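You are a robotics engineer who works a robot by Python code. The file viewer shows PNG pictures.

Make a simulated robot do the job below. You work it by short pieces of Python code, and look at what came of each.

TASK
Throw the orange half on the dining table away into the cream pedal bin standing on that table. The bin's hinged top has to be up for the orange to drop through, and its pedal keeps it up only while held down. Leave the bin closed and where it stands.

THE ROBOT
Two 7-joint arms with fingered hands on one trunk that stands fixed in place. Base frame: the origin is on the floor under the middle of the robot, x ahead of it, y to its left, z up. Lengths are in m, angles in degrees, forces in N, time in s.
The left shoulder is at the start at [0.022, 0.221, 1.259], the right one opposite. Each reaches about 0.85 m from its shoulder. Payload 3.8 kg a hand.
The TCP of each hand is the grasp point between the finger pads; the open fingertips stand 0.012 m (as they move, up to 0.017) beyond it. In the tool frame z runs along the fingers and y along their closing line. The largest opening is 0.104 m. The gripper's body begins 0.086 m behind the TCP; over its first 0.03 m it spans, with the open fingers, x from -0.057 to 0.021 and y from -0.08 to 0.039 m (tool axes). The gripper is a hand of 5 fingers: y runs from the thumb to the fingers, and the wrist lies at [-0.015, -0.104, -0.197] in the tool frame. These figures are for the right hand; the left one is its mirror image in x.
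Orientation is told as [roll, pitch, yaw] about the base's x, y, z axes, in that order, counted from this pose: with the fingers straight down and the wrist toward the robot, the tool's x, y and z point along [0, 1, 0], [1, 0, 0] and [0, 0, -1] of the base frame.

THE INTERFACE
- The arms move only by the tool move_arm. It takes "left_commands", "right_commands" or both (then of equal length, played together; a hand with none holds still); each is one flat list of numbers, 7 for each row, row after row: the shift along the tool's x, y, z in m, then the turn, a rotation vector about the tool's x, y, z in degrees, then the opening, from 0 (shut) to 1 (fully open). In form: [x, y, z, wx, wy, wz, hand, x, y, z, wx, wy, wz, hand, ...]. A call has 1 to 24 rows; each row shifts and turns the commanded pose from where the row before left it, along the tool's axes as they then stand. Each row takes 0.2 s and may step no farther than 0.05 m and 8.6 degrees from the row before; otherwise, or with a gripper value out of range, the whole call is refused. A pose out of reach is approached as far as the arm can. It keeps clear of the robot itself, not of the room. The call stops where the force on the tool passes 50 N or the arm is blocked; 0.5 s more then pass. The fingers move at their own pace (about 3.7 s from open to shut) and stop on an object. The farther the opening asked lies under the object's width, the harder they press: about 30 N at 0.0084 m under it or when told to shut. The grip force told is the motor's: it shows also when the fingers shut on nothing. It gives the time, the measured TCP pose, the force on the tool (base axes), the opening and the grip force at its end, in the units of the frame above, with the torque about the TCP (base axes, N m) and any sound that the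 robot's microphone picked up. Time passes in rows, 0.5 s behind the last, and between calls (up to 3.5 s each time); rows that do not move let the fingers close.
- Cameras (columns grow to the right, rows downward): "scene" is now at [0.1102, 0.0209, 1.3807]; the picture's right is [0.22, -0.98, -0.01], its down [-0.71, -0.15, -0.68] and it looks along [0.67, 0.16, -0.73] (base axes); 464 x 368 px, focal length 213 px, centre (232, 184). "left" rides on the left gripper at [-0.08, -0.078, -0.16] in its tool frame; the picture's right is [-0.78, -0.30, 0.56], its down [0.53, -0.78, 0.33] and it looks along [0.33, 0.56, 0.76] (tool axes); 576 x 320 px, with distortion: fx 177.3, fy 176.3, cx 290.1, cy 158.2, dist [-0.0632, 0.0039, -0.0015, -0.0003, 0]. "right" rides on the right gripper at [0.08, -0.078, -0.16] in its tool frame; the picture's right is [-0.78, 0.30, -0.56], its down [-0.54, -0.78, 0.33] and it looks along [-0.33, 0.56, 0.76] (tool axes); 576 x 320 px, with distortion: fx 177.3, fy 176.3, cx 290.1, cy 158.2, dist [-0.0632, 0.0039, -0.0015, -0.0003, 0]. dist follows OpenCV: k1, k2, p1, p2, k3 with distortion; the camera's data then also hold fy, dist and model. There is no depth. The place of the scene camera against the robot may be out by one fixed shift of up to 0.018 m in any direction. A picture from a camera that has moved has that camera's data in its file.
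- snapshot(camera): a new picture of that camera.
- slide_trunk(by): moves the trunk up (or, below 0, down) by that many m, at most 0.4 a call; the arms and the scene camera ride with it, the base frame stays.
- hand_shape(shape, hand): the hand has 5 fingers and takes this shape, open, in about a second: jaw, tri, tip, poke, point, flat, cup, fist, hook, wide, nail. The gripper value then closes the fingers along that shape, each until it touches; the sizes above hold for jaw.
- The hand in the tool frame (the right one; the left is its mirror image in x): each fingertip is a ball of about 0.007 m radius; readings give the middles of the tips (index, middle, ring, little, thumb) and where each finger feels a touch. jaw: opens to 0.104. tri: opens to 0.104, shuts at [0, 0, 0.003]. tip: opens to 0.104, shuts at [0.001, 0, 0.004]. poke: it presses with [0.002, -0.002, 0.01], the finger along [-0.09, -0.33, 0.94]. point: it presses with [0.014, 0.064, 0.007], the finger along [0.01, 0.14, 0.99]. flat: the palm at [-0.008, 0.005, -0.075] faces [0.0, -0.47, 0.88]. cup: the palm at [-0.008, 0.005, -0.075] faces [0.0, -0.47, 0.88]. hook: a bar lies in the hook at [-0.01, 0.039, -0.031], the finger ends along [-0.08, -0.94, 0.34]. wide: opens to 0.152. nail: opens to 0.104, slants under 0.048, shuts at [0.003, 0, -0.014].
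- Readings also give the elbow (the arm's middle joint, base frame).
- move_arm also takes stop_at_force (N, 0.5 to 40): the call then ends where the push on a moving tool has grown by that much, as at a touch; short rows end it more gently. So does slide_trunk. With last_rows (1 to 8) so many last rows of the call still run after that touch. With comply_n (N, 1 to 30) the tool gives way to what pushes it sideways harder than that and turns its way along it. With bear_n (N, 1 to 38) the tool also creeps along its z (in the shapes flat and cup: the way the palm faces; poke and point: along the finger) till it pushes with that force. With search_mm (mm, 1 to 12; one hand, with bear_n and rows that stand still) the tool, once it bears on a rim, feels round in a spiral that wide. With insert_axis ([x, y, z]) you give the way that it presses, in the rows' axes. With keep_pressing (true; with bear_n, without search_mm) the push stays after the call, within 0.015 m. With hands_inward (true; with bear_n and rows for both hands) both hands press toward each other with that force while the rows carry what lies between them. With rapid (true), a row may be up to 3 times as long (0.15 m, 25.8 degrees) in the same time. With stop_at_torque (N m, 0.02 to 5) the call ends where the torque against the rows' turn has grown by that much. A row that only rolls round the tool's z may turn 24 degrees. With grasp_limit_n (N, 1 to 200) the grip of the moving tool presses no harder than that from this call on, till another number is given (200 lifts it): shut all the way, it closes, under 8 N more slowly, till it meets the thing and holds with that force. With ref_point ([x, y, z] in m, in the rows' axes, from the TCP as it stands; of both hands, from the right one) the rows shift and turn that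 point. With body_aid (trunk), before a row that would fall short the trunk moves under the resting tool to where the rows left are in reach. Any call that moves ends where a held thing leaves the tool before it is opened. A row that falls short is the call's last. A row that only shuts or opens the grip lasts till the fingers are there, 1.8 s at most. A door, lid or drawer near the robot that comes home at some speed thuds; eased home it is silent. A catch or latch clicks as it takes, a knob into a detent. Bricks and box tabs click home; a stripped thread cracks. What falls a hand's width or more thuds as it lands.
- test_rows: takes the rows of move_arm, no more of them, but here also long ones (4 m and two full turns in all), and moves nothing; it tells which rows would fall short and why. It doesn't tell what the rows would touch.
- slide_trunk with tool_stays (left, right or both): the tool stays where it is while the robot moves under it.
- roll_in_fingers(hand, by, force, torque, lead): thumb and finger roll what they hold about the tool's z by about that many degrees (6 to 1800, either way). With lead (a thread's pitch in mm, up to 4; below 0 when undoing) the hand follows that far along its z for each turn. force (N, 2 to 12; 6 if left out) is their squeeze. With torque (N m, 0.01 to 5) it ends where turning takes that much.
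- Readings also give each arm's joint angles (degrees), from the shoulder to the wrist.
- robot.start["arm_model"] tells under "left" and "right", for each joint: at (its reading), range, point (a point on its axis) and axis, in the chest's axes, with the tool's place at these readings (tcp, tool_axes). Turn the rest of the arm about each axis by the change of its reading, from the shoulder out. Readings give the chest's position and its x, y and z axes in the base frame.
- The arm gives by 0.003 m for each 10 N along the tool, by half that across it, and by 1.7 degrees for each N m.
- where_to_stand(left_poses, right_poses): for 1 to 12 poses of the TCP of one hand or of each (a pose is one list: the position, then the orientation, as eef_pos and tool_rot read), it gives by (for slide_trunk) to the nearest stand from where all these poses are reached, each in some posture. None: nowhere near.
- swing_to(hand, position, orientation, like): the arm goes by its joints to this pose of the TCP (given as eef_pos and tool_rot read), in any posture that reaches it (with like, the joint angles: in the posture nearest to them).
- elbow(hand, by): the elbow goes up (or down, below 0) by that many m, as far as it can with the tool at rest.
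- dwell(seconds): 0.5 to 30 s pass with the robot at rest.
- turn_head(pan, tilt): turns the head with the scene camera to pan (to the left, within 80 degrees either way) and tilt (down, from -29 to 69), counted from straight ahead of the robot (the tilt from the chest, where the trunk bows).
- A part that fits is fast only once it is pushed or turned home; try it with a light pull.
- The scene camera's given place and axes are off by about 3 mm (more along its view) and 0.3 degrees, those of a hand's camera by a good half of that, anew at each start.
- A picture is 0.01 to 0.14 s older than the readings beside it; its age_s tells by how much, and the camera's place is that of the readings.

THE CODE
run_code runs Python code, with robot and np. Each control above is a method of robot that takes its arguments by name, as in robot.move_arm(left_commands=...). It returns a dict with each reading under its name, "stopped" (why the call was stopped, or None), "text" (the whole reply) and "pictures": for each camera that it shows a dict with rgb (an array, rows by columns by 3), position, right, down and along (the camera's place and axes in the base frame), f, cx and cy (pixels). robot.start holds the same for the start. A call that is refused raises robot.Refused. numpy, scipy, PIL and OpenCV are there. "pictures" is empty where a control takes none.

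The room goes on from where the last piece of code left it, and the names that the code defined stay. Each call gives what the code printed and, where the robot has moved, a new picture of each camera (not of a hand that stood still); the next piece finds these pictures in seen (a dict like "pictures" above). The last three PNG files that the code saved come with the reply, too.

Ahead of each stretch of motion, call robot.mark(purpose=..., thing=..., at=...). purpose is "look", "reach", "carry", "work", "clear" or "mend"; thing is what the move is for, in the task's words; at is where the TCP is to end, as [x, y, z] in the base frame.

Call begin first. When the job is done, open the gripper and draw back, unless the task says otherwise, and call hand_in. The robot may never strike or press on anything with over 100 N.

Request:
begin()

```text
The code runs in /workdir/runs/start0.
time: 0.0
left_eef_pos: [0.547, 0.1946, 1.3746]
left_tool_rot: [0.0, 0.0, 0.0]
left_ft_force: [0.1, 0.1, 0.2]
left_ft_torque: [0.01, -0.01, 0.0]
left_grip_width: 0.1038
left_grasp_force: 0.1
left_shape: jaw
left_fingertips: [[-0.0063, 0.0577, 0.0031], [0.011, 0.0588, 0.0043], [0.0273, 0.0599, -0.0008], [0.0431, 0.0573, -0.0184], [0.0003, -0.0586, 0.0017]]
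left_joint angles: [103.1, 31.1, -47.9, 76.6, 60.2, -109.4, 31.8]
left_elbow: [0.276, 0.3545, 1.3268]
right_eef_pos: [0.4678, -0.2192, 1.3478]
right_tool_rot: [0.0, 0.0, 0.0]
right_ft_force: [0.0, 0.5, -0.2]
right_ft_torque: [0.01, 0.02, 0.03]
right_grip_width: 0.1036
right_grasp_force: 0.1
right_shape: jaw
right_fingertips: [[0.0057, 0.0584, 0.0031], [-0.0114, 0.0593, 0.0044], [-0.0276, 0.059, -0.0005], [-0.0432, 0.057, -0.0191], [-0.0003, -0.0586, 0.0021]]
right_joint angles: [101.4, 48.1, -49.8, 99.9, -106.0, 110.6, -137.6]
right_elbow: [0.2296, -0.4253, 1.3114]
trunk travel left (down, up): [-0.332, 0.125]
chest position: [-0.0176, 0.0005, 1.2604]
chest axes: [[0.9991, 0.0002, -0.0427], [-0.0002, 1.0, 0.0], [0.0427, 0.0, 0.9991]]
head pan, tilt: [12.7, 44.4]
at 0 s; pictures: scene, right, left
```

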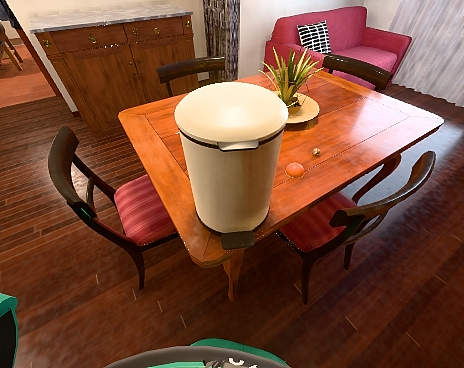

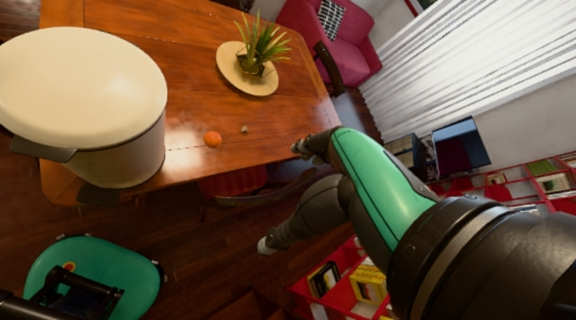

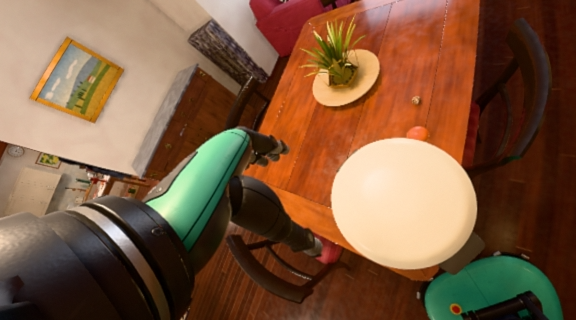

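```python
from PIL import Image
import cv2, json
S=robot.start
print(S.keys())
for k,p in S['pictures'].items():
    print(k,{a:b for a,b in p.items() if a!='rgb'})
    im=Image.fromarray(p['rgb']); im.resize((im.width*3,im.height*3),Image.LANCZOS).save(f'{k}0.png')
print(json.dumps(S['arm_model']))
```

```text
dict_keys(['stopped', 'text', 'time', 'left_eef_pos', 'left_tool_rot', 'left_ft_force', 'left_ft_torque', 'left_grip_width', 'left_grasp_force', 'left_shape', 'left_fingertips', 'left_joint angles', 'left_elbow', 'right_eef_pos', 'right_tool_rot', 'right_ft_force', 'right_ft_torque', 'right_grip_width', 'right_grasp_force', 'right_shape', 'right_fingertips', 'right_joint angles', 'right_elbow', 'trunk travel left (down, up)', 'chest position', 'chest axes', 'head pan, tilt', 'pictures', 'arm_model'])
scene {'position': array([0.1102, 0.0209, 1.3807]), 'right': array([ 0.2206, -0.9753, -0.0094]), 'down': array([-0.7125, -0.1545, -0.6844]), 'along': array([ 0.6661,  0.1577, -0.729 ]), 'f': 213.3, 'cx': 232.0, 'cy': 184.0, 'age_s': 0.039}
right {'position': array([ 0.3891, -0.1395,  1.5098]), 'right': array([ 0.2975, -0.7757,  0.5566]), 'down': array([-0.7753, -0.5364, -0.3332]), 'along': array([ 0.5571, -0.3324, -0.761 ]), 'f': 177.3, 'cx': 290.1, 'cy': 158.2, 'fy': 176.3, 'dist': array([-0.0632,  0.0039, -0.0015, -0.0003,  0.    ]), 'model': 'radial', 'age_s': 0.033}
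left {'position': array([0.4689, 0.1154, 1.5348]), 'right': array([-0.2958, -0.7765, -0.5565]), 'down': array([-0.7777,  0.534 , -0.3318]), 'along': array([ 0.5547,  0.3346, -0.7618]), 'f': 177.3, 'cx': 290.1, 'cy': 158.2, 'fy': 176.3, 'dist': array([-0.0632,  0.0039, -0.0015, -0.0003,  0.    ]), 'model': 'radial', 'age_s': 0.031}
{"left": {"at": [103.13, 31.14, -47.86, 76.56, 60.18, -109.38, 31.82], "range": [[-66.0, 170.0], [-23.0, 147.0], [-147.0, 147.0], [2.0, 144.0], [-164.0, 164.0], [-115.0, 115.0], [-172.0, 172.0]], "point": [[0.0397, 0.1521, 0.0002], [0.0397, 0.2211, 0.0002], [0.1127, 0.2664, 0.0173], [0.2896, 0.3533, 0.079], [0.355, 0.3204, 0.1598], [0.4461, 0.2095, 0.3306], [0.481, 0.2095, 0.2881]], "axis": [[0.0, -1.0, 0.0], [-0.2274, 0.0, 0.9738], [-0.8335, -0.5171, -0.1947], [0.5065, -0.5743, -0.6432], [-0.4085, 0.4971, -0.7655], [-0.407, -0.8499, -0.3347], [-0.6352, 0.0, 0.7723]], "slides": [false, false, false, false, false, false, false], "tcp": [0.5588, 0.1945, 0.138], "tool_axes": [[-0.0003, 1.0, -0.0003], [0.9991, 0.0003, 0.0425], [0.0425, -0.0003, -0.9991]]}, "right": {"at": [101.42, 48.06, -49.83, 99.88, -105.95, 110.61, -137.64], "range": [[-66.0, 170.0], [-23.0, 147.0], [-147.0, 147.0], [2.0, 144.0], [-164.0, 164.0], [-115.0, 115.0], [-172.0, 172.0]], "point": [[0.0397, -0.1521, 0.0003], [0.0397, -0.2211, 0.0003], [0.0971, -0.2862, 0.0119], [0.2437, -0.4232, 0.061], [0.2975, -0.3761, 0.1432], [0.3668, -0.2354, 0.3018], [0.4017, -0.2354, 0.2594]], "axis": [[0.0, -1.0, 0.0], [0.1982, 0.0, -0.9802], [0.6551, -0.7438, 0.1325], [-0.6217, -0.4312, 0.6539], [0.3104, 0.6308, 0.7111], [-0.5205, 0.7388, -0.4281], [0.6353, 0.0, -0.7723]], "slides": [false, false, false, false, false, false, false], "tcp": [0.4795, -0.2204, 0.1092], "tool_axes": [[-0.0002, 1.0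, -0.0001], [0.9991, 0.0002, 0.0426], [0.0426, -0.0001, -0.9991]]}}
at 0 s; pictures: scene0.png, right0.png, left0.png
```

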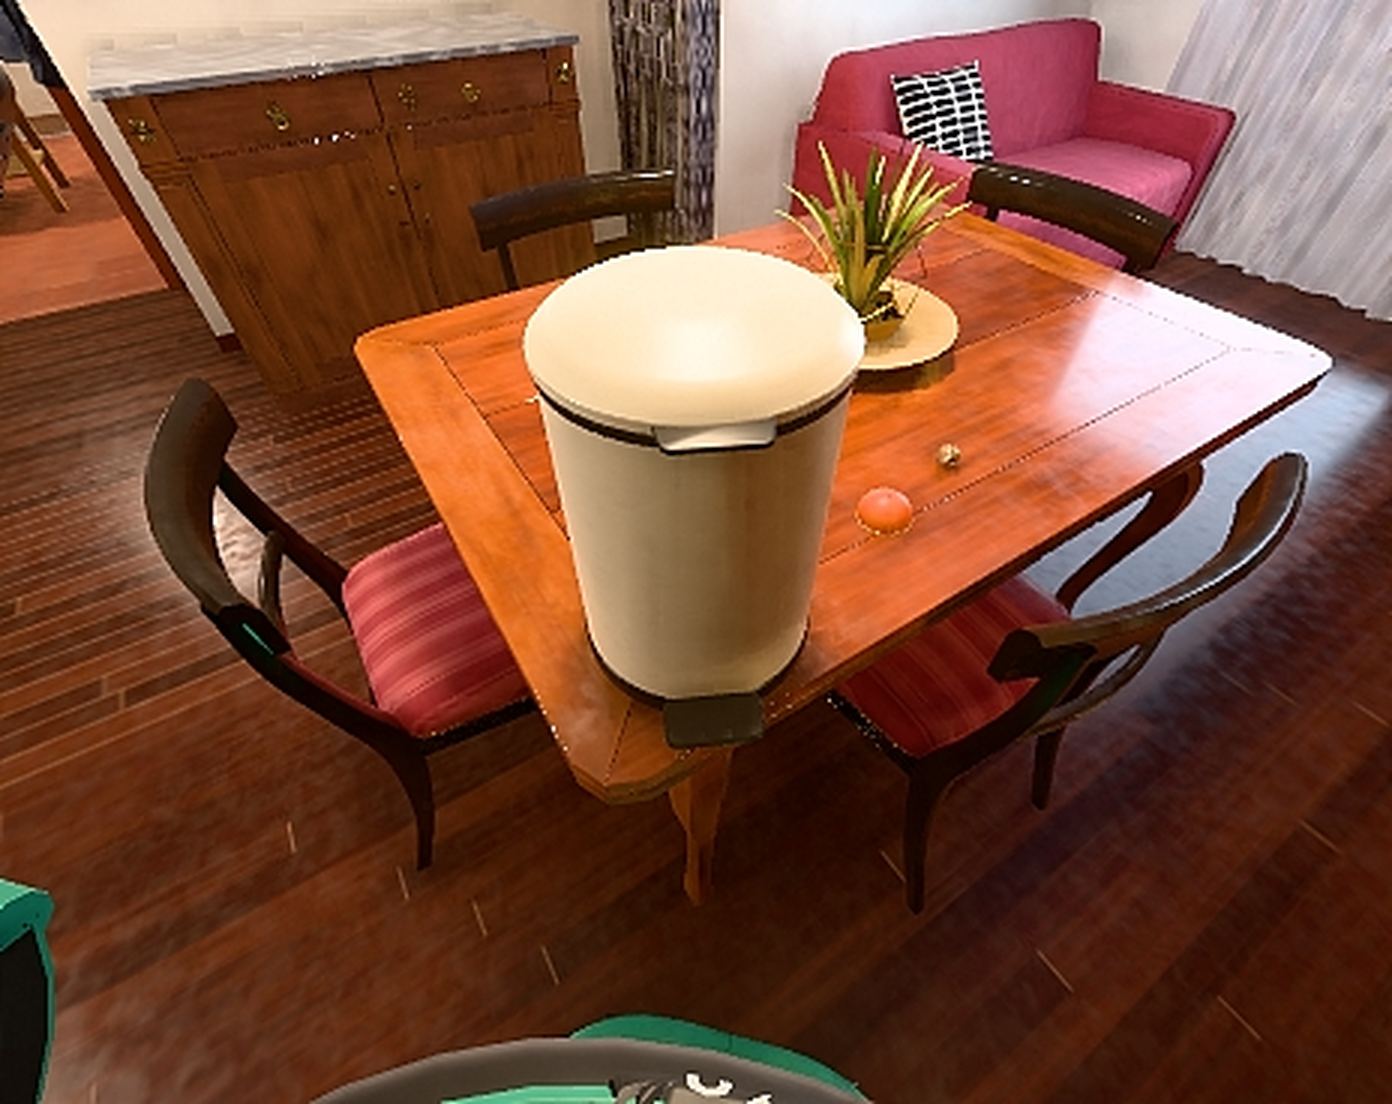

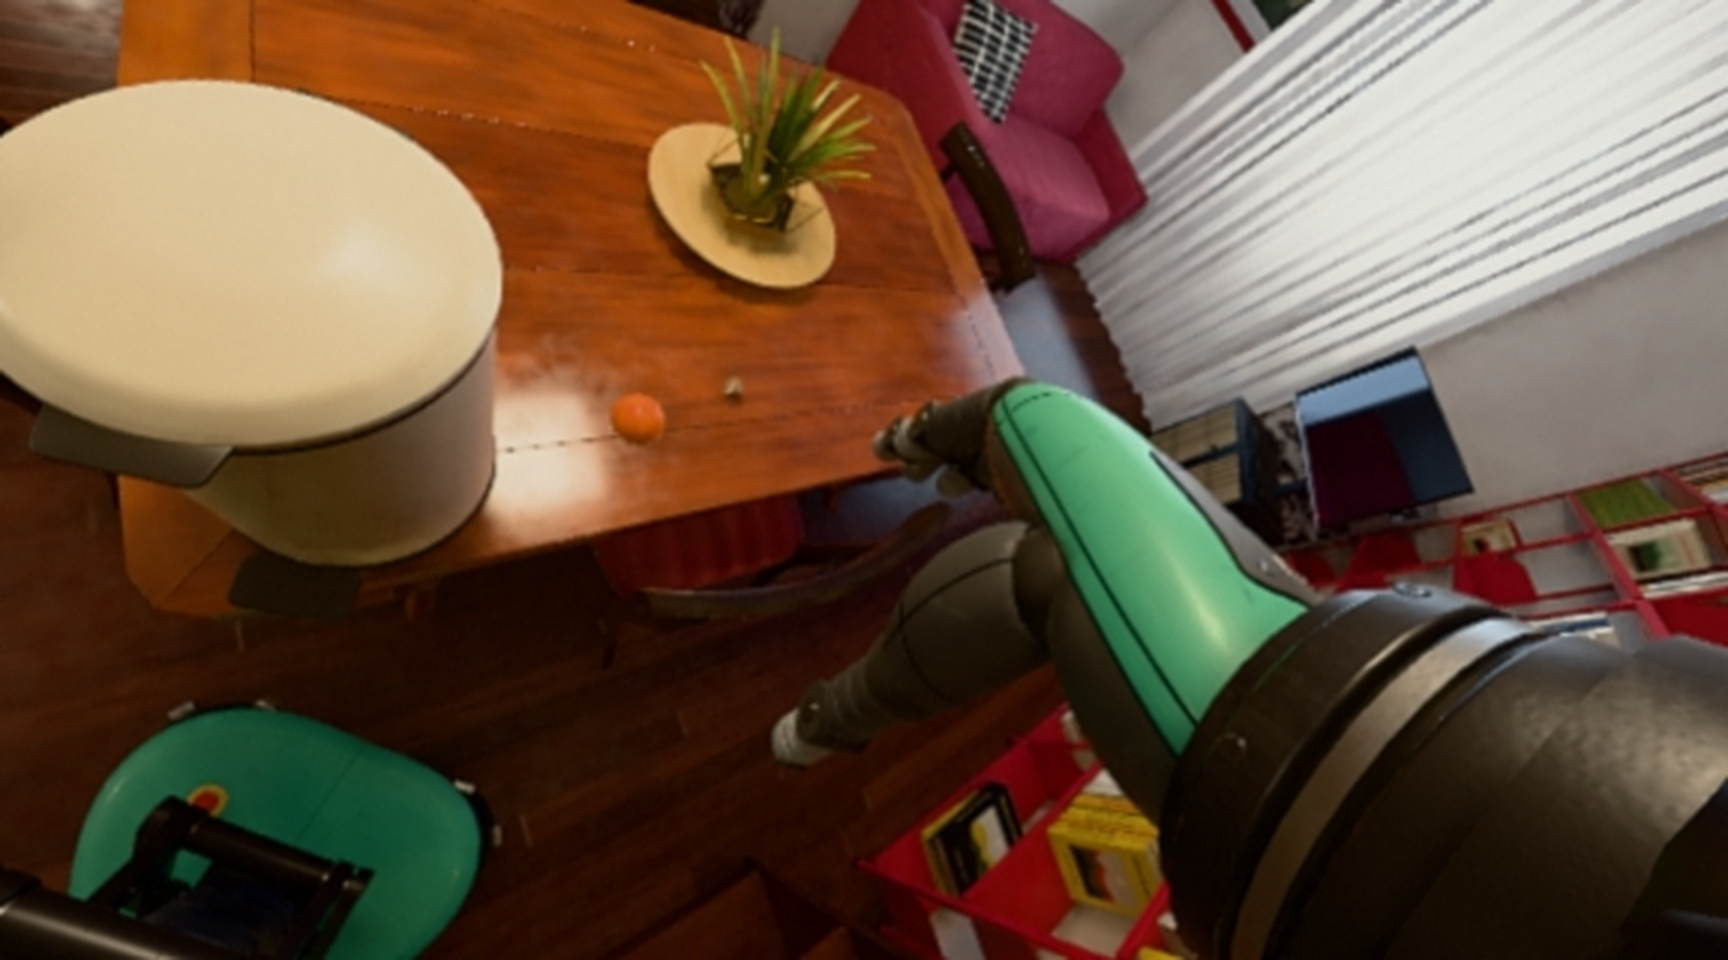

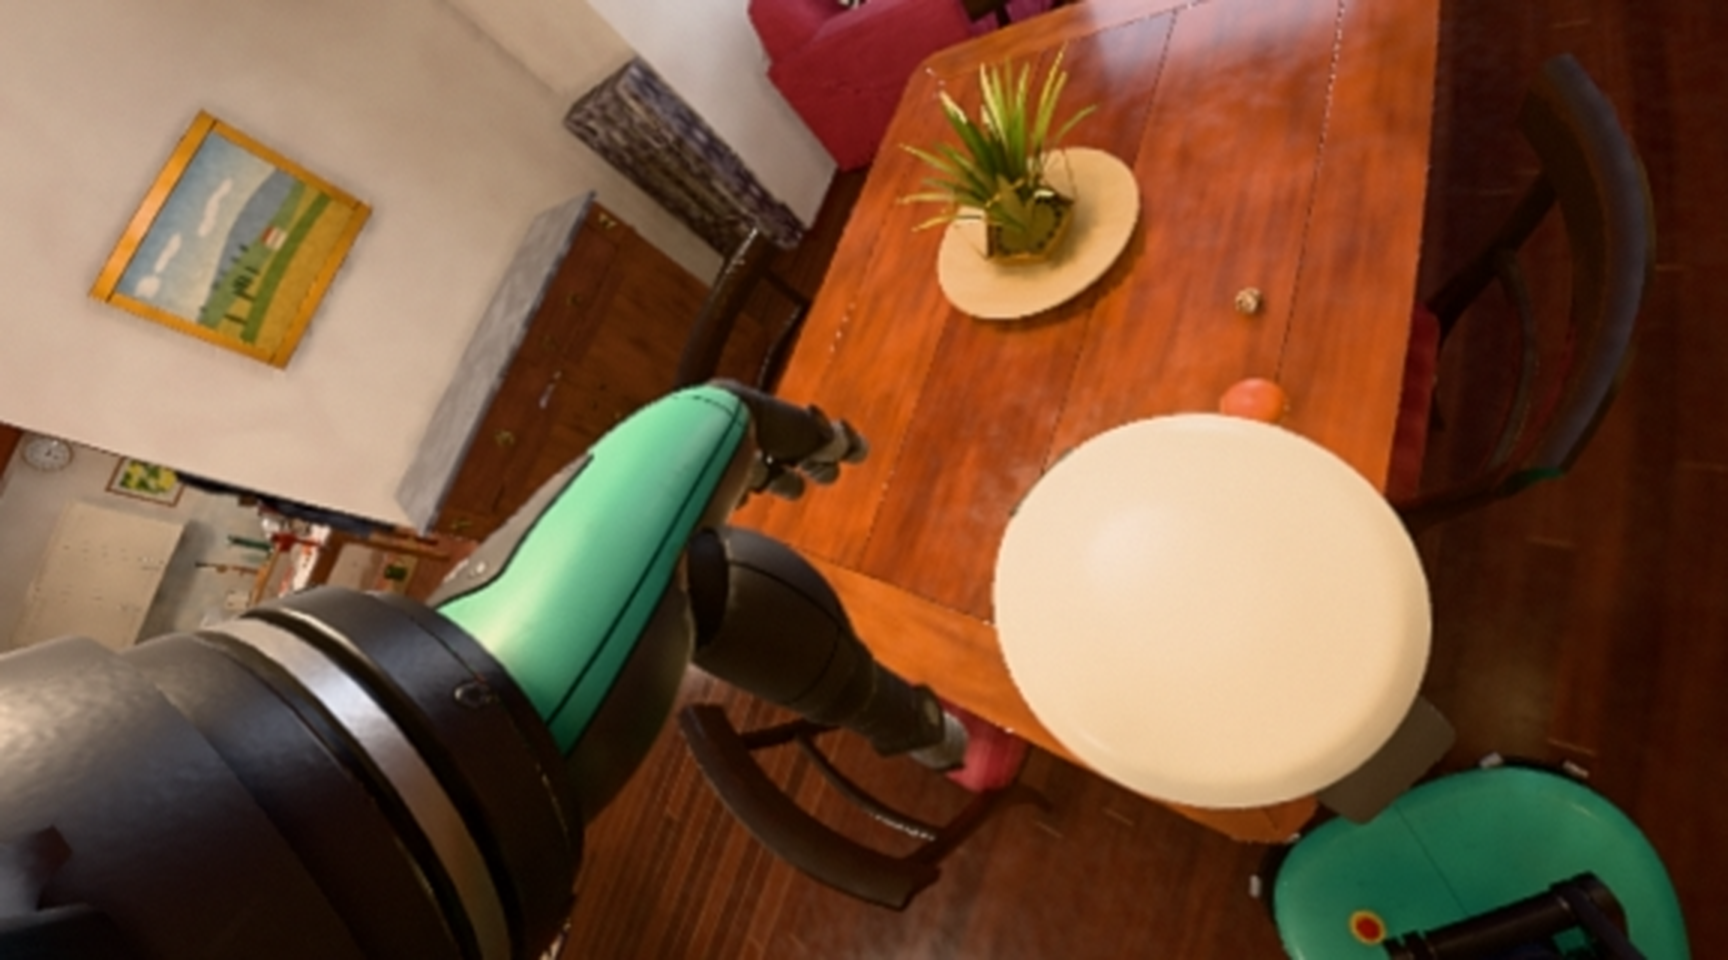

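```python
P0=S['pictures']
def ray(p,u,v):
    if 'dist' in p:
        K=np.array([[p['f'],0,p['cx']],[0,p['fy'],p['cy']],[0,0,1]])
        xy=cv2.undistortPointsIter(np.array([[[u,v]]],float),K,np.array(p['dist']),None,None,(cv2.TERM_CRITERIA_COUNT|cv2.TERM_CRITERIA_EPS,100,1e-9))[0,0]
    else: xy=[(u-p['cx'])/p['f'],(v-p['cy'])/p['f']]
    d=p['right']*xy[0]+p['down']*xy[1]+p['along']
    return np.array(p['position']),d/np.linalg.norm(d)
def proj(p,X):
    X=np.atleast_2d(X)-p['position']
    c=np.stack([X@p['right'],X@p['down'],X@p['along']],1)
    x=c[:,0]/c[:,2];y=c[:,1]/c[:,2]
    if 'dist' in p:
        k1,k2,p1,p2,k3=p['dist'];r=x*x+y*y;s=1+k1*r+k2*r*r+k3*r**3
        x,y=x*s+2*p1*x*y+p2*(r+2*x*x),y*s+p1*(r+2*y*y)+2*p2*x*y
    return np.stack([p['cx']+p['f']*x,p['cy']+p.get('fy',p['f'])*y],1)
def tri(obs):
    A=np.zeros((3,3));b=np.zeros(3);R=[]
    for p,u,v in obs:
        o,d=ray(p,u,v);M=np.eye(3)-np.outer(d,d);A+=M;b+=M@o;R.append((o,M))
    X=np.linalg.solve(A,b)
    return X.round(4),[round(float(np.linalg.norm(M@(X-o))),4) for o,M in R]
def onz(p,u,v,z):
    o,d=ray(p,u,v);return (o+d*(z-o[2])/d[2]).round(4)
from PIL import ImageDraw
def crop(p,box,name,s=8,pts=None,gamma=1.0,grid=10):
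    a=(255*(p['rgb']/255.)**gamma).astype(np.uint8)
    im=Image.fromarray(a).crop(box);im=im.resize((im.width*s,im.height*s),Image.BICUBIC)
    d=ImageDraw.Draw(im)
    for u in range(-(-box[0]//grid)*grid,box[2],grid):
        x=(u-box[0]+.5)*s;d.line([(x,0),(x,8)],fill='cyan');d.text((x+2,8),str(u),fill='cyan')
    for v in range(-(-box[1]//grid)*grid,box[3],grid):
        y=(v-box[1]+.5)*s;d.line([(0,y),(8,y)],fill='cyan');d.text((10,y-4),str(v),fill='cyan')
    if pts is not None:
        for u,v in pts:
            x=(u-box[0]+.5)*s;y=(v-box[1]+.5)*s;d.ellipse([x-2,y-2,x+2,y+2],fill='lime')
    im.save(name)
crop(P0['scene'],(180,130,330,275),'a.png',7,gamma=.7)
crop(P0['right'],(0,110,260,220),'b.png',6,gamma=.6)
crop(P0['left'],(380,80,500,290),'c.png',5,gamma=.7)
print('orange',tri([(P0['scene'],884/3-.5,511/3-.5),(P0['right'],638/3-.5,418/3-.5),(P0['left'],1253/3-.5,405/3-.5)]))
print('nut',tri([(P0['scene'],948/3-.5,456/3-.5),(P0['right'],733/3-.5,387/3-.5),(P0['left'],1247/3-.5,300/3-.5)]))
```

```text
orange (array([ 0.754 , -0.0833,  0.8126]), [0.0078, 0.0046, 0.004])
nut (array([ 0.883 , -0.1666,  0.8176]), [0.0075, 0.0044, 0.0042])
at 0 s; pictures: a.png, b.png, c.png
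```

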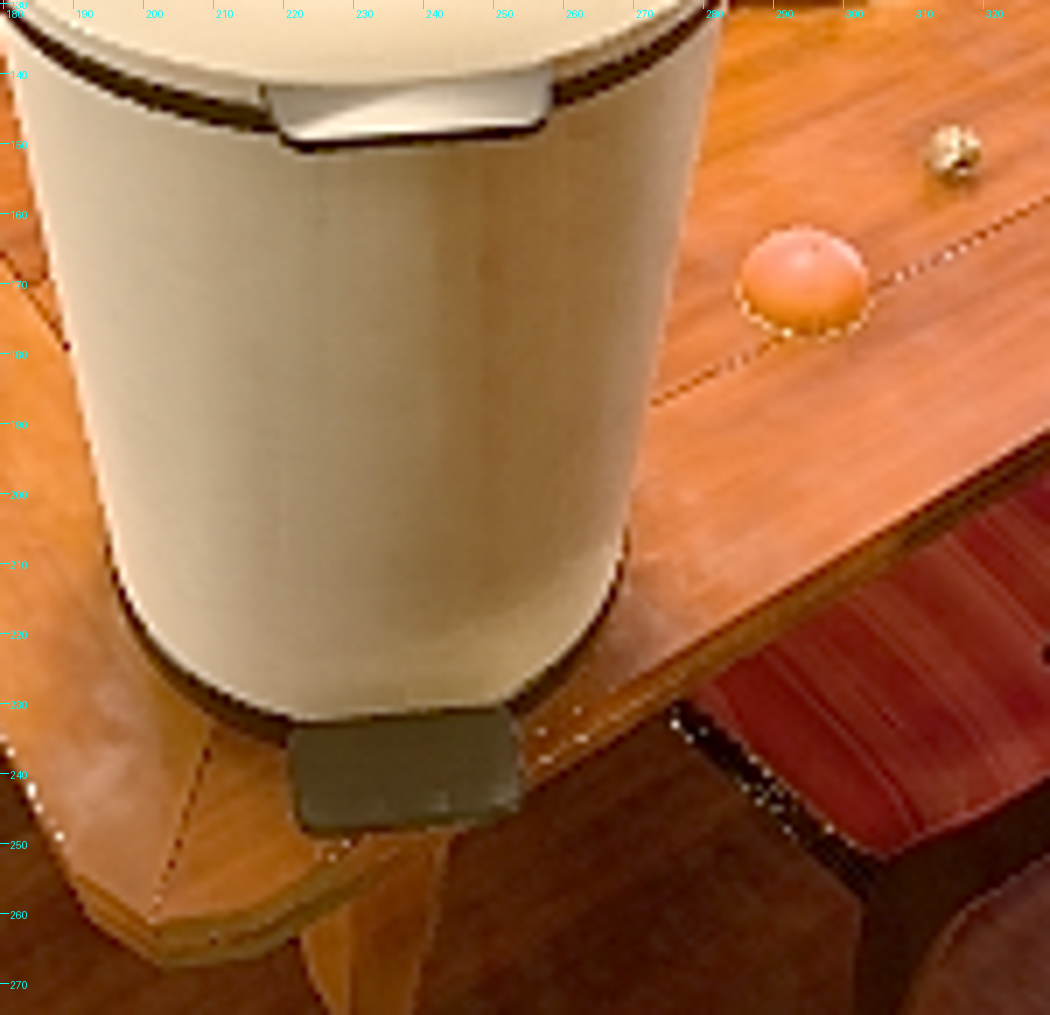

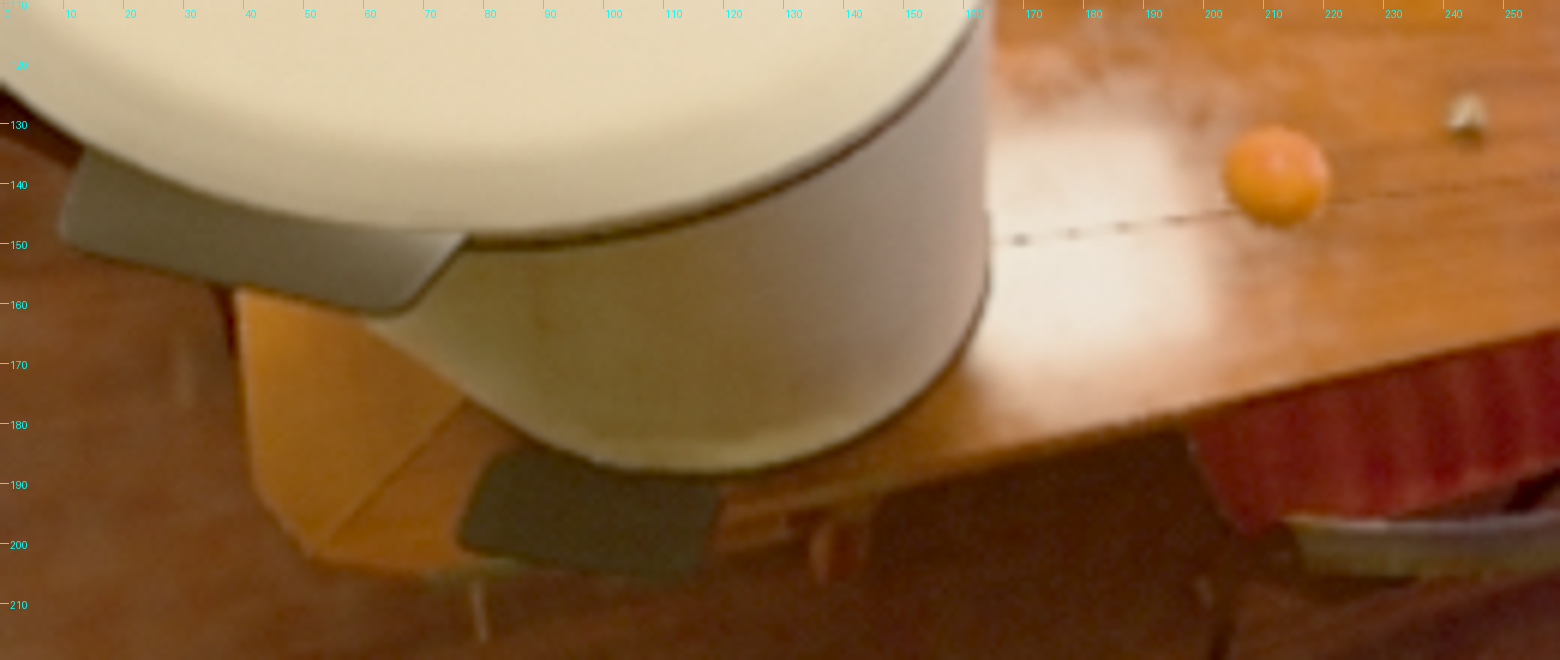

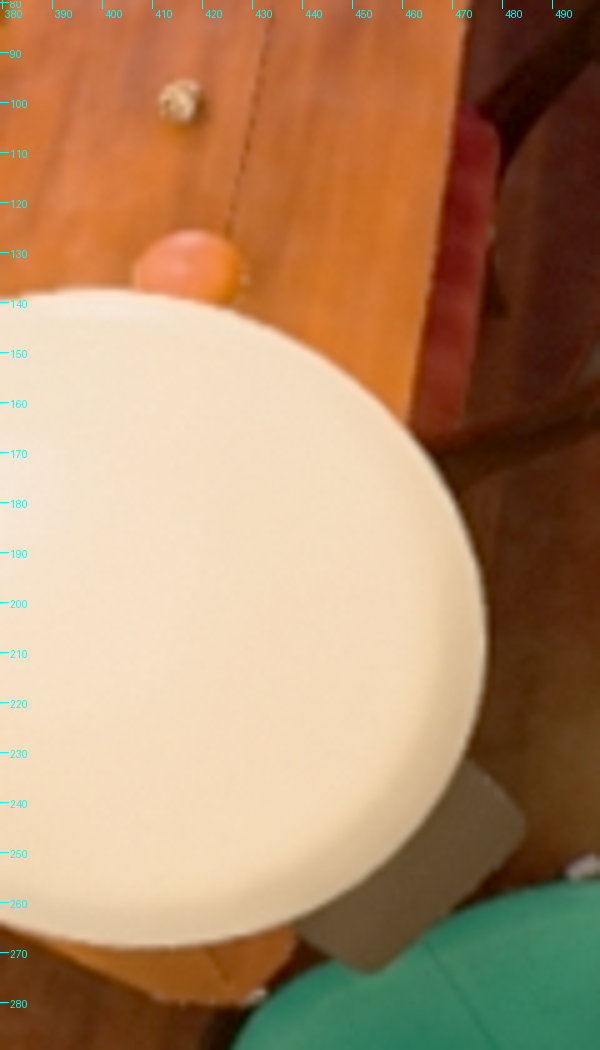

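```python
from scipy.optimize import least_squares
pts={
'orange':dict(scene=(294.3,169.5),right=(212.2,138.7),left=(417,135)),
'nut':dict(scene=(315.7,151.3),right=(244,128.7),left=(415.5,99.8)),
'tabFL':dict(scene=(220,149.5),right=(8,149),left=(452,276)),
'tabFR':dict(scene=(258,147),right=(66,163),left=(486,245)),
'miter':dict(scene=(201,261),right=(51,202),left=(425,277)),
'pedFL':dict(scene=(222,248),right=(74.5,201)),
'pedFR':dict(scene=(255,245.5),right=(114.5,207)),
'farcorner':dict(scene=(920/3,187/3),right=(897/3,105/3),left=(927/3,68/3)),
}
del pts['farcorner']['scene']
for n,o in pts.items():
    print(n,tri([(P0[c],*uv) for c,uv in o.items()]), tri([(P0[c],*uv) for c,uv in o.items() if c!='scene']) if 'left' in o else '')
def shifted(p,s):
    q=dict(p);q['position']=p['position']+s;return q
names=list(pts)
def res(x):
    r=list(x[:3]/0.012*0.7)
    for i,n in enumerate(names):
        for c,uv in pts[n].items():
            p=shifted(P0[c],x[:3]) if c=='scene' else P0[c]
            r+=list(proj(p,x[3+3*i:6+3*i])[0]-uv)
    return r
x0=np.r_[0,0,0,np.concatenate([tri([(P0[c],*uv) for c,uv in pts[n].items()])[0] for n in names])]
sol=least_squares(res,x0);print(sol.x[:3],np.round(sol.fun,1))
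for i,n in enumerate(names):print(n,sol.x[3+3*i:6+3*i].round(4))
```

```text
orange (array([ 0.7529, -0.0826,  0.8145]), [0.0072, 0.0053, 0.0036]) (array([ 0.7537, -0.0865,  0.8118]), [0.0027, 0.0027])
nut (array([ 0.8807, -0.1667,  0.8198]), [0.0076, 0.0053, 0.004]) (array([ 0.8802, -0.1706,  0.8201]), [0.0028, 0.0028])
tabFL (array([0.3927, 0.1034, 1.1511]), [0.0054, 0.0049, 0.0016]) (array([0.392 , 0.1019, 1.1458]), [0.0018, 0.0018])
tabFR (array([0.4137, 0.0392, 1.1508]), [0.0065, 0.0055, 0.0018]) (array([0.4128, 0.0364, 1.1451]), [0.0015, 0.0015])
miter (array([0.3368, 0.1621, 0.7927]), [0.0056, 0.0036, 0.0038]) (array([0.3363, 0.16  , 0.7892]), [0.0023, 0.0023])
pedFL (array([0.3652, 0.1072, 0.8362]), [0.0056, 0.0056]) 
pedFR (array([0.3943, 0.021 , 0.832 ]), [0.0051, 0.0051]) 
farcorner (array([ 1.9606, -0.1183,  0.815 ]), [0.0097, 0.0097]) (array([ 1.9606, -0.1183,  0.815 ]), [0.0097, 0.0097])
[-0.00568663 -0.00928072 -0.00286429] [-0.3 -0.5 -0.2  0.3 -0.2 -0.5  0.7 -0.4 -0.4  0.4 -0.3 -0.5  0.8 -0.5
 -0.2 -0.2  0.1 -1.   0.7  0.1 -1.8  0.2  0.4 -1.   0.4 -0.  -1.3 -0.4
 -0.4  0.9 -0.1 -0.   1.2  0.   0.  -0.  -0.  -0.1 -0.1  0.1  0.1 -1.2
  0.8 -0.6 -1.1]
orange [ 0.7556 -0.0868  0.8061]
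nut [ 0.8846 -0.1719  0.8112]
tabFL [0.3924 0.1009 1.1462]
tabFR [0.4131 0.0359 1.146 ]
miter [0.3349 0.1615 0.7839]
pedFL [0.3633 0.1035 0.8309]
pedFR [0.3921 0.0167 0.8276]
farcorner [ 1.968  -0.1171  0.8107]
at 0 s; pictures: none, as the robot has not moved
```

```python
SH=sol.x[:3].copy()
PS=shifted(P0['scene'],SH);PR=P0['right'];PL=P0['left']
def u3(l):return [(a/3-.5,b/3-.5) for a,b in l]
lid={'s':(PS,u3([(524,345),(865,345),(560,392),(620,420),(820,405),(850,378)])),
'r':(PR,u3([(502,280),(470,360),(400,415),(300,443),(100,425),(20,385),(440,163),(330,100),(190,80),(60,103)])),
'l':(PL,u3([(994,600),(1030,490),(1100,437),(1200,413),(1320,445),(1400,520),(1432,630),(1400,725),(1320,788),(1230,807),(1120,785),(1040,715)]))}
def fitc(data,x0,fixz=None):
    def r(x):
        o=[]
        for p,l in data.values():
            for u,v in l:
                oo,d=ray(p,u,v);z=x[2] if fixz is None else fixz
                X=oo+d*(z-oo[2])/d[2];o.append(np.hypot(*(X[:2]-x[:2]))-x[3])
        return o
    s=least_squares(r,x0);return s.x.round(4),np.round(s.fun,3)
print(fitc(lid,[.53,.11,1.15,.12]))
base={'s':(PS,[(194.5,210),(197,220),(205,229),(215,234.5),(257,230),(264,222),(269,210)]),'r':(PR,[(164.5,158),(160,169),(150,179),(140,184.5)])}
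for z in (.785,.795,.805):print(fitc(base,[.53,.11,z,.12],z))
print(fitc(base,[.53,.11,.79,.12]))
# seam line on the table & edge
for z in (.78,.79,.80):
    print(z,'seam',onz(PS,273,187,z),onz(PS,329,158,z),'|',onz(PR,169.5,149.3,z),onz(PR,255,139,z),'|',onz(PL,425,124,z),onz(PL,433,85,z))
    print(' edge',onz(PS,256,238.5,z),onz(PS,329,191.5,z),'|',onz(PR,150,188,z),onz(PR,258,164.5,z),'|',onz(PL,461.5,163,z),onz(PL,473,82,z))
# chair back right
print('chair near end',tri([(PS,1022/3,632/3),(PR,650/3,590/3),(PL,1565/3,470/3)]))
print('chair far end',tri([(PS,1295/3,455/3),(PR,945/3,508/3),(PL,1565/3,58/3)]))
print('left chair ends',tri([(PS,195/3,380/3),(PL,690/3,712/3)]),tri([(PS,215/3,610/3),(PL,900/3,905/3)]))
crop(P0['scene'],(275,152,315,187),'a.png',24,grid=5)
crop(P0['right'],(195,122,230,155),'b.png',24,grid=5)
crop(P0['left'],(398,117,438,152),'c.png',24,grid=5)
```

```text
(array([0.5388, 0.1139, 1.1486, 0.1254]), array([-0.001, -0.002, -0.002,  0.002,  0.005,  0.   ,  0.   , -0.   ,
        0.002,  0.   , -0.002, -0.002,  0.001,  0.004,  0.002,  0.002,
       -0.001, -0.001, -0.003, -0.001, -0.001, -0.001,  0.   ,  0.   ,
       -0.   , -0.   ,  0.001, -0.002]))
(array([0.5473, 0.1201, 0.77  , 0.1272]), array([ 0.   ,  0.001, -0.001, -0.002,  0.002,  0.001,  0.004, -0.002,
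       -0.001, -0.001, -0.001]))
(array([0.5426, 0.1186, 0.7988, 0.1268]), array([-0.001,  0.001, -0.   , -0.001,  0.002,  0.   ,  0.002, -0.001,
       -0.   , -0.001, -0.002]))
(array([0.5381, 0.1171, 0.805 , 0.1265]), array([-0.001,  0.001,  0.001,  0.   ,  0.002, -0.   ,  0.   ,  0.001,
        0.001, -0.001, -0.003]))
(array([0.5413, 0.1181, 0.7979, 0.1267]), array([-0.001,  0.001,  0.   , -0.   ,  0.002,  0.   ,  0.001, -0.   ,
        0.   , -0.001, -0.002]))
0.78 seam [ 0.6685 -0.0142  0.78  ] [ 0.8895 -0.234   0.78  ] | [0.639  0.0142 0.78  ] [ 0.8983 -0.2443  0.78  ] | [ 0.7854 -0.1427  0.78  ] [ 0.9136 -0.2725  0.78  ]
 edge [0.4407 0.0172 0.78  ] [ 0.6897 -0.2183  0.78  ] | [ 0.4881 -0.0182  0.78  ] [ 0.786  -0.3156  0.78  ] | [ 0.5951 -0.1374  0.78  ] [ 0.8278 -0.3693  0.78  ]
0.79 seam [ 0.659  -0.0137  0.79  ] [ 0.8764 -0.2299  0.79  ] | [0.6356 0.012  0.79  ] [ 0.8913 -0.2428  0.79  ] | [ 0.7812 -0.1393  0.79  ] [ 0.9078 -0.2674  0.79  ]
 edge [0.4351 0.0171 0.79  ] [ 0.68   -0.2145  0.79  ] | [ 0.4868 -0.0199  0.79  ] [ 0.7806 -0.3132  0.79  ] | [ 0.5935 -0.134   0.79  ] [ 0.823  -0.3628  0.79  ]
0.8 seam [ 0.6496 -0.0133  0.8   ] [ 0.8632 -0.2258  0.8   ] | [0.6322 0.0099 0.8   ] [ 0.8843 -0.2414  0.8   ] | [ 0.777  -0.1359  0.8   ] [ 0.9019 -0.2623  0.8   ]
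 edge [0.4294 0.017  0.8   ] [ 0.6702 -0.2106  0.8   ] | [ 0.4854 -0.0216  0.8   ] [ 0.7752 -0.3108  0.8   ] | [ 0.5918 -0.1307  0.8   ] [ 0.8183 -0.3564  0.8   ]
chair near end (array([ 0.5269, -0.2126,  0.8864]), [0.0097, 0.0136, 0.0121])
chair far end (array([ 0.8754, -0.5638,  0.8823]), [0.0026, 0.0035, 0.003])
left chair ends (array([0.741 , 0.898 , 0.8768]), [0.0063, 0.0063]) (array([0.3887, 0.5796, 0.8672]), [0.0024, 0.0024])
at 0 s; pictures: a.png, b.png, c.png
```

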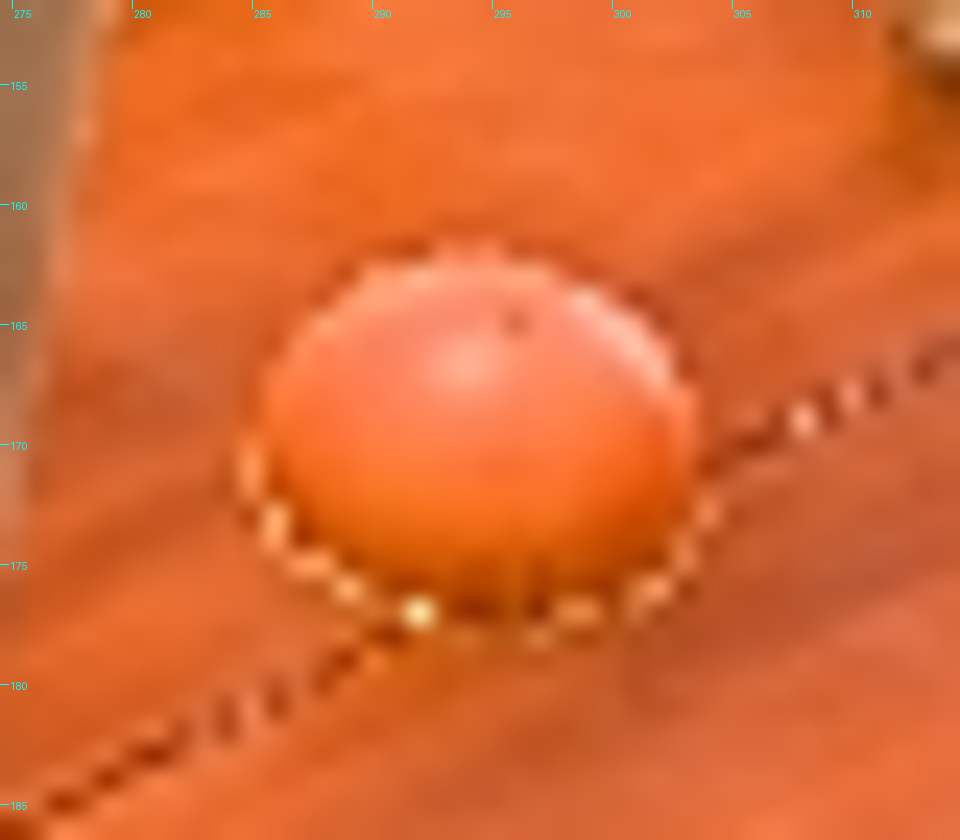

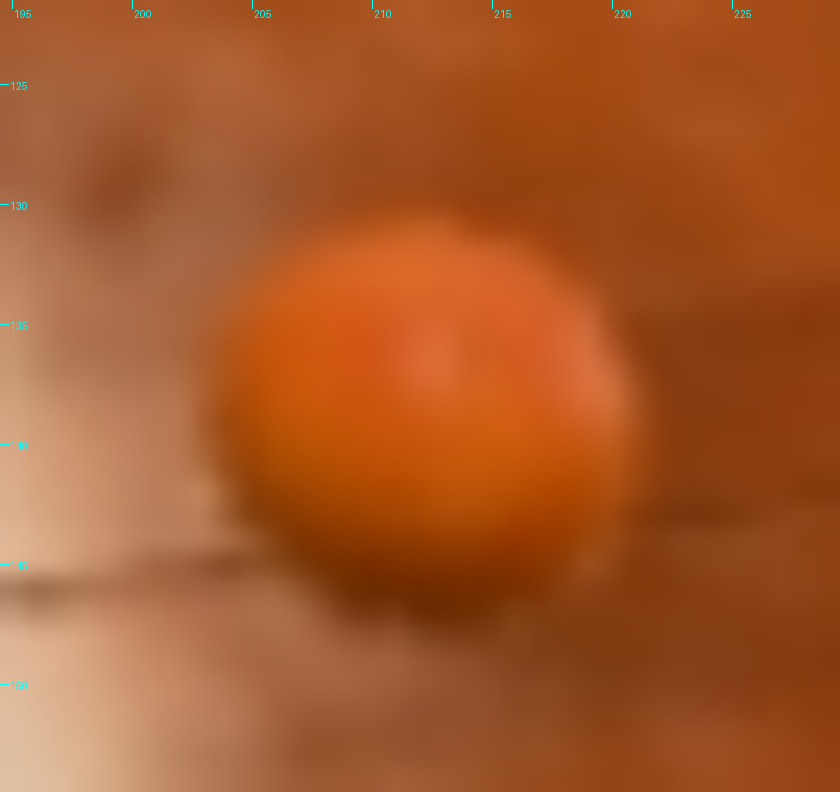

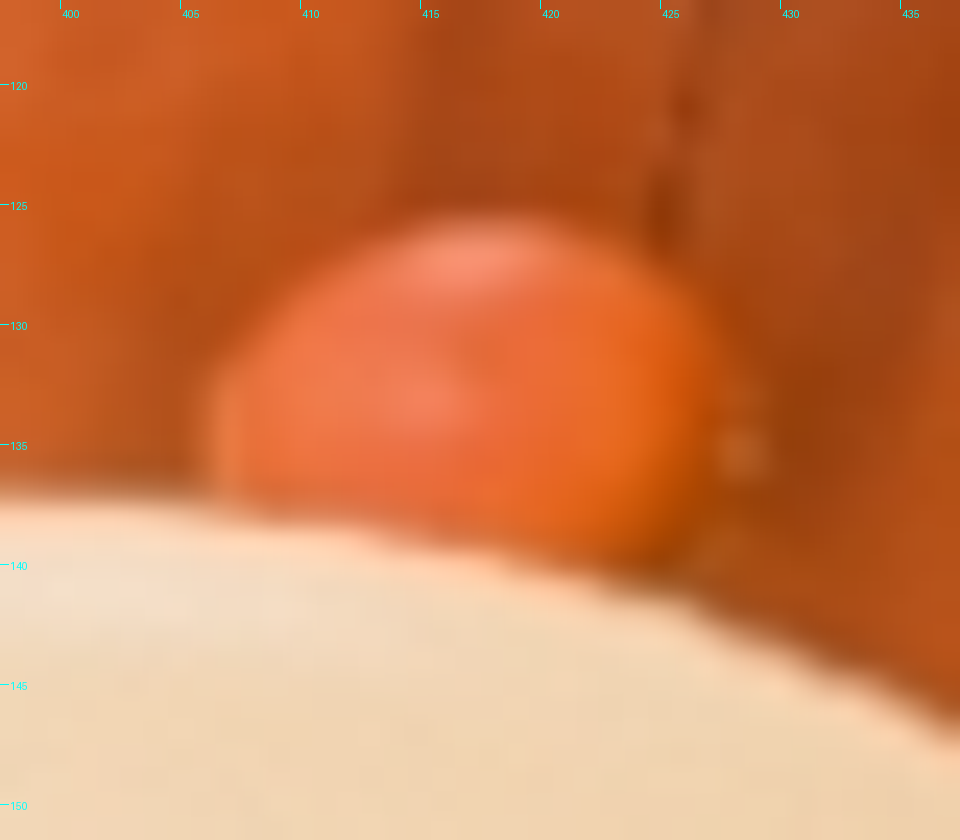

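```python
from scipy.spatial.transform import Rotation as Rot, Slerp
R0=np.array([[0,1,0],[1,0,0],[0,0,-1.]]).T
def RM(rpy):return Rot.from_euler('xyz',rpy,degrees=True).as_matrix()@R0
def RPY(R):return Rot.from_matrix(R@R0.T).as_euler('xyz',degrees=True)
BIN=np.array([.54,.115]);
for rp in ([0,0,0],[0,0,25],[0,-10,25],[0,-20,25],[0,0,45]):
    r=robot.where_to_stand(right_poses=[[.755,-.087,.805]+rp]);print(rp,r['text'])
for lp in ([0,0,0],[0,-20,0],[0,-20,-30],[0,-30,-30],[0,-30,-50],[0,-20,-70],[0,-45,-50]):
    r=robot.where_to_stand(left_poses=[[.39,.068,.80]+lp],right_poses=[[.755,-.087,.805,0,0,25],[.52,.10,1.15,0,-15,50],[.52,.10,1.22,0,-15,50]]);print(lp,r['text'])
```

```text
[0, 0, 0] by: -0.3
[0, 0, 25] by: -0.3
[0, -10, 25] by: -0.3
[0, -20, 25] by: -0.3
[0, 0, 45] by: -0.3
[0, 0, 0] by: None
[0, -20, 0] by: None
[0, -20, -30] by: None
[0, -30, -30] by: None
[0, -30, -50] by: None
[0, -20, -70] by: -0.2
[0, -45, -50] by: -0.2
at 0 s; pictures: scene
```

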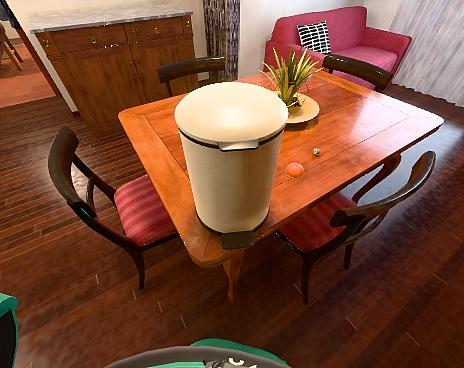

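```python
import time
t=time.time()
for lp in ([0,0,0],[0,-20,0],[0,-20,-30],[0,-30,-30],[0,-30,-50],[0,-20,-70],[0,-45,-50],[0,-45,-20]):
    r=robot.where_to_stand(left_poses=[[.39,.068,.80]+lp]);print('L',lp,r['text'])
for rp in ([.52,.10,1.15,0,-15,50],[.52,.10,1.22,0,-15,50],[.52,.10,1.22,0,0,25],[.52,.10,1.22,0,-30,40],[.755,-.087,.805,0,-30,25],[.755,-.087,.9,0,0,25],[.755,-.087,1.0,0,0,25],[.68,-.15,1.2,0,0,25]):
    r=robot.where_to_stand(right_poses=[rp]);print('R',rp,r['text'])
print(time.time()-t)
AM=S['arm_model']
def fk(h,q,st):
    m=AM[h];T=np.eye(4);P=[]
    for i in range(7):
        p=np.array(m['point'][i]);a=np.array(m['axis'][i]);a=a/np.linalg.norm(a)
        P.append(T[:3,:3]@p+T[:3,3])
        R=Rot.from_rotvec(a*np.radians(q[i]-m['at'][i])).as_matrix()
        M=np.eye(4);M[:3,:3]=R;M[:3,3]=p-R@p;T=T@M
    C=np.array(st['chest axes']).T;c=np.array(st['chest position'])
    return C@(T[:3,:3]@m['tcp']+T[:3,3])+c, C@T[:3,:3]@np.array(m['tool_axes']).T, np.array(P)@C.T+c
for h in('left','right'):
    a=fk(h,S[h+'_joint angles'],S);print(a[0],RPY(a[1]),'\n',a[2].round(3))
def rel(p0,Ra,p1,Rb,g):
    return list(Ra.T@(np.array(p1)-p0))+list(Rot.from_matrix(Ra.T@Rb).as_rotvec(degrees=True))+[g]
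r=robot.test_rows(right_commands=rel(np.array(S['right_eef_pos']),RM([0,0,0]),[.755,-.087,.805],RM([0,0,25]),1));print(r['text'])
r=robot.test_rows(left_commands=rel(np.array(S['left_eef_pos']),RM([0,0,0]),[.39,.068,.82],RM([0,-30,-50]),1));print(r['text'])
```

```text
L [0, 0, 0] by: 0.0
L [0, -20, 0] by: 0.0
L [0, -20, -30] by: 0.0
L [0, -30, -30] by: 0.0
L [0, -30, -50] by: 0.0
L [0, -20, -70] by: 0.0
L [0, -45, -50] by: 0.0
L [0, -45, -20] by: 0.0
R [0.52, 0.1, 1.15, 0, -15, 50] by: 0.0
R [0.52, 0.1, 1.22, 0, -15, 50] by: 0.0
R [0.52, 0.1, 1.22, 0, 0, 25] by: 0.1
R [0.52, 0.1, 1.22, 0, -30, 40] by: 0.0
R [0.755, -0.087, 0.805, 0, -30, 25] by: -0.3
R [0.755, -0.087, 0.9, 0, 0, 25] by: -0.3
R [0.755, -0.087, 1.0, 0, 0, 25] by: None
R [0.68, -0.15, 1.2, 0, 0, 25] by: 0.0
3.0539841651916504
[0.54644545 0.19458116 1.37393559] [ 0.05524013  0.06613232 -0.05506915] 
 [[0.022 0.153 1.259]
 [0.022 0.222 1.259]
 [0.096 0.267 1.273]
 [0.275 0.354 1.327]
 [0.344 0.321 1.405]
 [0.442 0.209 1.571]
 [0.475 0.209 1.527]]
[ 0.46626868 -0.22013435  1.34911336] [ 0.02139378 -0.04413976 -0.06251485] 
 [[ 0.022 -0.152  1.259]
 [ 0.022 -0.221  1.259]
 [ 0.08  -0.286  1.268]
 [ 0.228 -0.423  1.311]
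 [ 0.286 -0.376  1.391]
 [ 0.362 -0.235  1.546]
 [ 0.395 -0.235  1.502]]
right hand would fall short: row 1 (row 1: joint 7 at its end (1 is at the shoulder); short by 0.122 m and 5.0 degrees; the last pose is in reach with the trunk moved by -0.25 m; with body_aid the robot looks for a place from which the rows are in reach)
right fingertips at the last pose, as now bent (base frame): [[0.803, -0.058, 0.804], [0.812, -0.073, 0.803], [0.819, -0.089, 0.807], [0.823, -0.103, 0.826], [0.7, -0.113, 0.805]]
every row is in reach
left fingertips at the last pose, as now bent (base frame): [[0.418, 0.024, 0.847], [0.432, 0.034, 0.846], [0.445, 0.046, 0.85], [0.448, 0.065, 0.865], [0.357, 0.106, 0.789]]
at 0 s; pictures: scene
```

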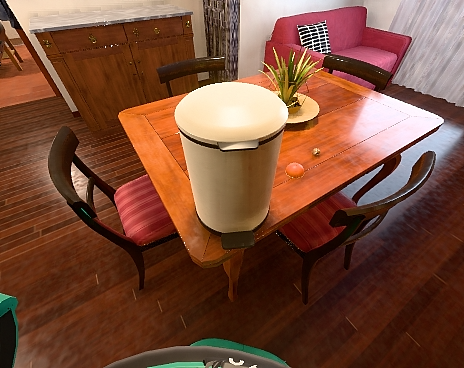

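```python
from scipy.interpolate import CubicSpline, PchipInterpolator
ST=S
CMD={h:(np.array(S[h+'_eef_pos']),RM(S[h+'_tool_rot'])) for h in('left','right')}
def sync(h,st=None):
    st=st or ST;CMD[h]=(np.array(st[h+'_eef_pos']),RM(st[h+'_tool_rot']))
def path(h,wps,n,g,start=None,ease=0.25):
    p0,Ra=start or CMD[h]
    P=np.array([p0]+[w[0] for w in wps],float)
    Rs=Rot.from_matrix([Ra]+[RM(w[1]) if np.ndim(w[1])==1 else w[1] for w in wps])
    d=np.linalg.norm(np.diff(P,axis=0),axis=1)+1e-4;s=np.r_[0,np.cumsum(d)]/d.sum();s[-1]=1
    cs=CubicSpline(s,P,bc_type='natural');sl=Slerp(s,Rs)
    t=(np.arange(n)+.5)/n;v=np.minimum(1,np.minimum(t,1-t)/ease+.15);u=np.clip(np.cumsum(v)/v.sum(),0,1)
    rows=[];poses=[]
    for i,x in enumerate(u):
        p1=cs(x);Rb=sl(x).as_matrix();rows.append(rel(p0,Ra,p1,Rb,g if np.isscalar(g) else g[i]));p0,Ra=p1,Rb;poses.append((p1,Rb))
    A=np.array(rows);print(h,'max step',np.linalg.norm(A[:,:3],axis=1).max().round(4),np.linalg.norm(A[:,3:6],axis=1).max().round(2))
    return [float(x) for x in A.ravel()],poses
def show(r,hs=('left','right')):
    global ST;ST=r
    print('stopped:',r['stopped'])
    for l in r['text'].splitlines():
        if not any(l.startswith(o+'_') for o in('left','right') if o not in hs):print(l)
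L1,lp=path('left',[([.47,.37,1.28],[0,-15,0])],8,1)
R1,rp=path('right',[([.645,-.175,1.24],[0,0,-3])],8,1)
print(robot.test_rows(left_commands=L1,right_commands=R1)['text'])
for y in(-15,-8,0,8):
    print(y,robot.test_rows(right_commands=R1+rel(*rp[-1],[.755,-.087,.81],RM([0,0,y]),1))['text'].splitlines()[0])
```

```text
left max step 0.0324 2.27
right max step 0.0321 0.45
every row is in reach
left fingertips at the last pose, as now bent (base frame): [[0.527, 0.364, 1.292], [0.528, 0.381, 1.292], [0.528, 0.398, 1.296], [0.52, 0.413, 1.313], [0.413, 0.37, 1.263]]
right fingertips at the last pose, as now bent (base frame): [[0.702, -0.173, 1.239], [0.702, -0.19, 1.238], [0.701, -0.207, 1.242], [0.698, -0.222, 1.261], [0.585, -0.173, 1.24]]
-15 right hand would fall short: row 9 (row 9: the arm is stretched; short by 0.116 m and 3.0 degrees; the last pose is in reach with the trunk moved by -0.25 m; with body_aid the robot looks for a place from which the rows are in reach)
-8 right hand would fall short: row 9 (row 9: the arm is stretched; short by 0.113 m and 1.0 degrees; the last pose is in reach with the trunk moved by -0.2 m; with body_aid the robot looks for a place from which the rows are in reach)
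0 right hand would fall short: row 9 (row 9: the arm is stretched; short by 0.11 m and 1.0 degrees; the last pose is in reach with the trunk moved by -0.2 m; with body_aid the robot looks for a place from which the rows are in reach)
8 right hand would fall short: row 9 (row 9: the arm is stretched; short by 0.111 m and 3.0 degrees; the last pose is in reach with the trunk moved by -0.2 m; with body_aid the robot looks for a place from which the rows are in reach)
at 0 s; pictures: scene
```

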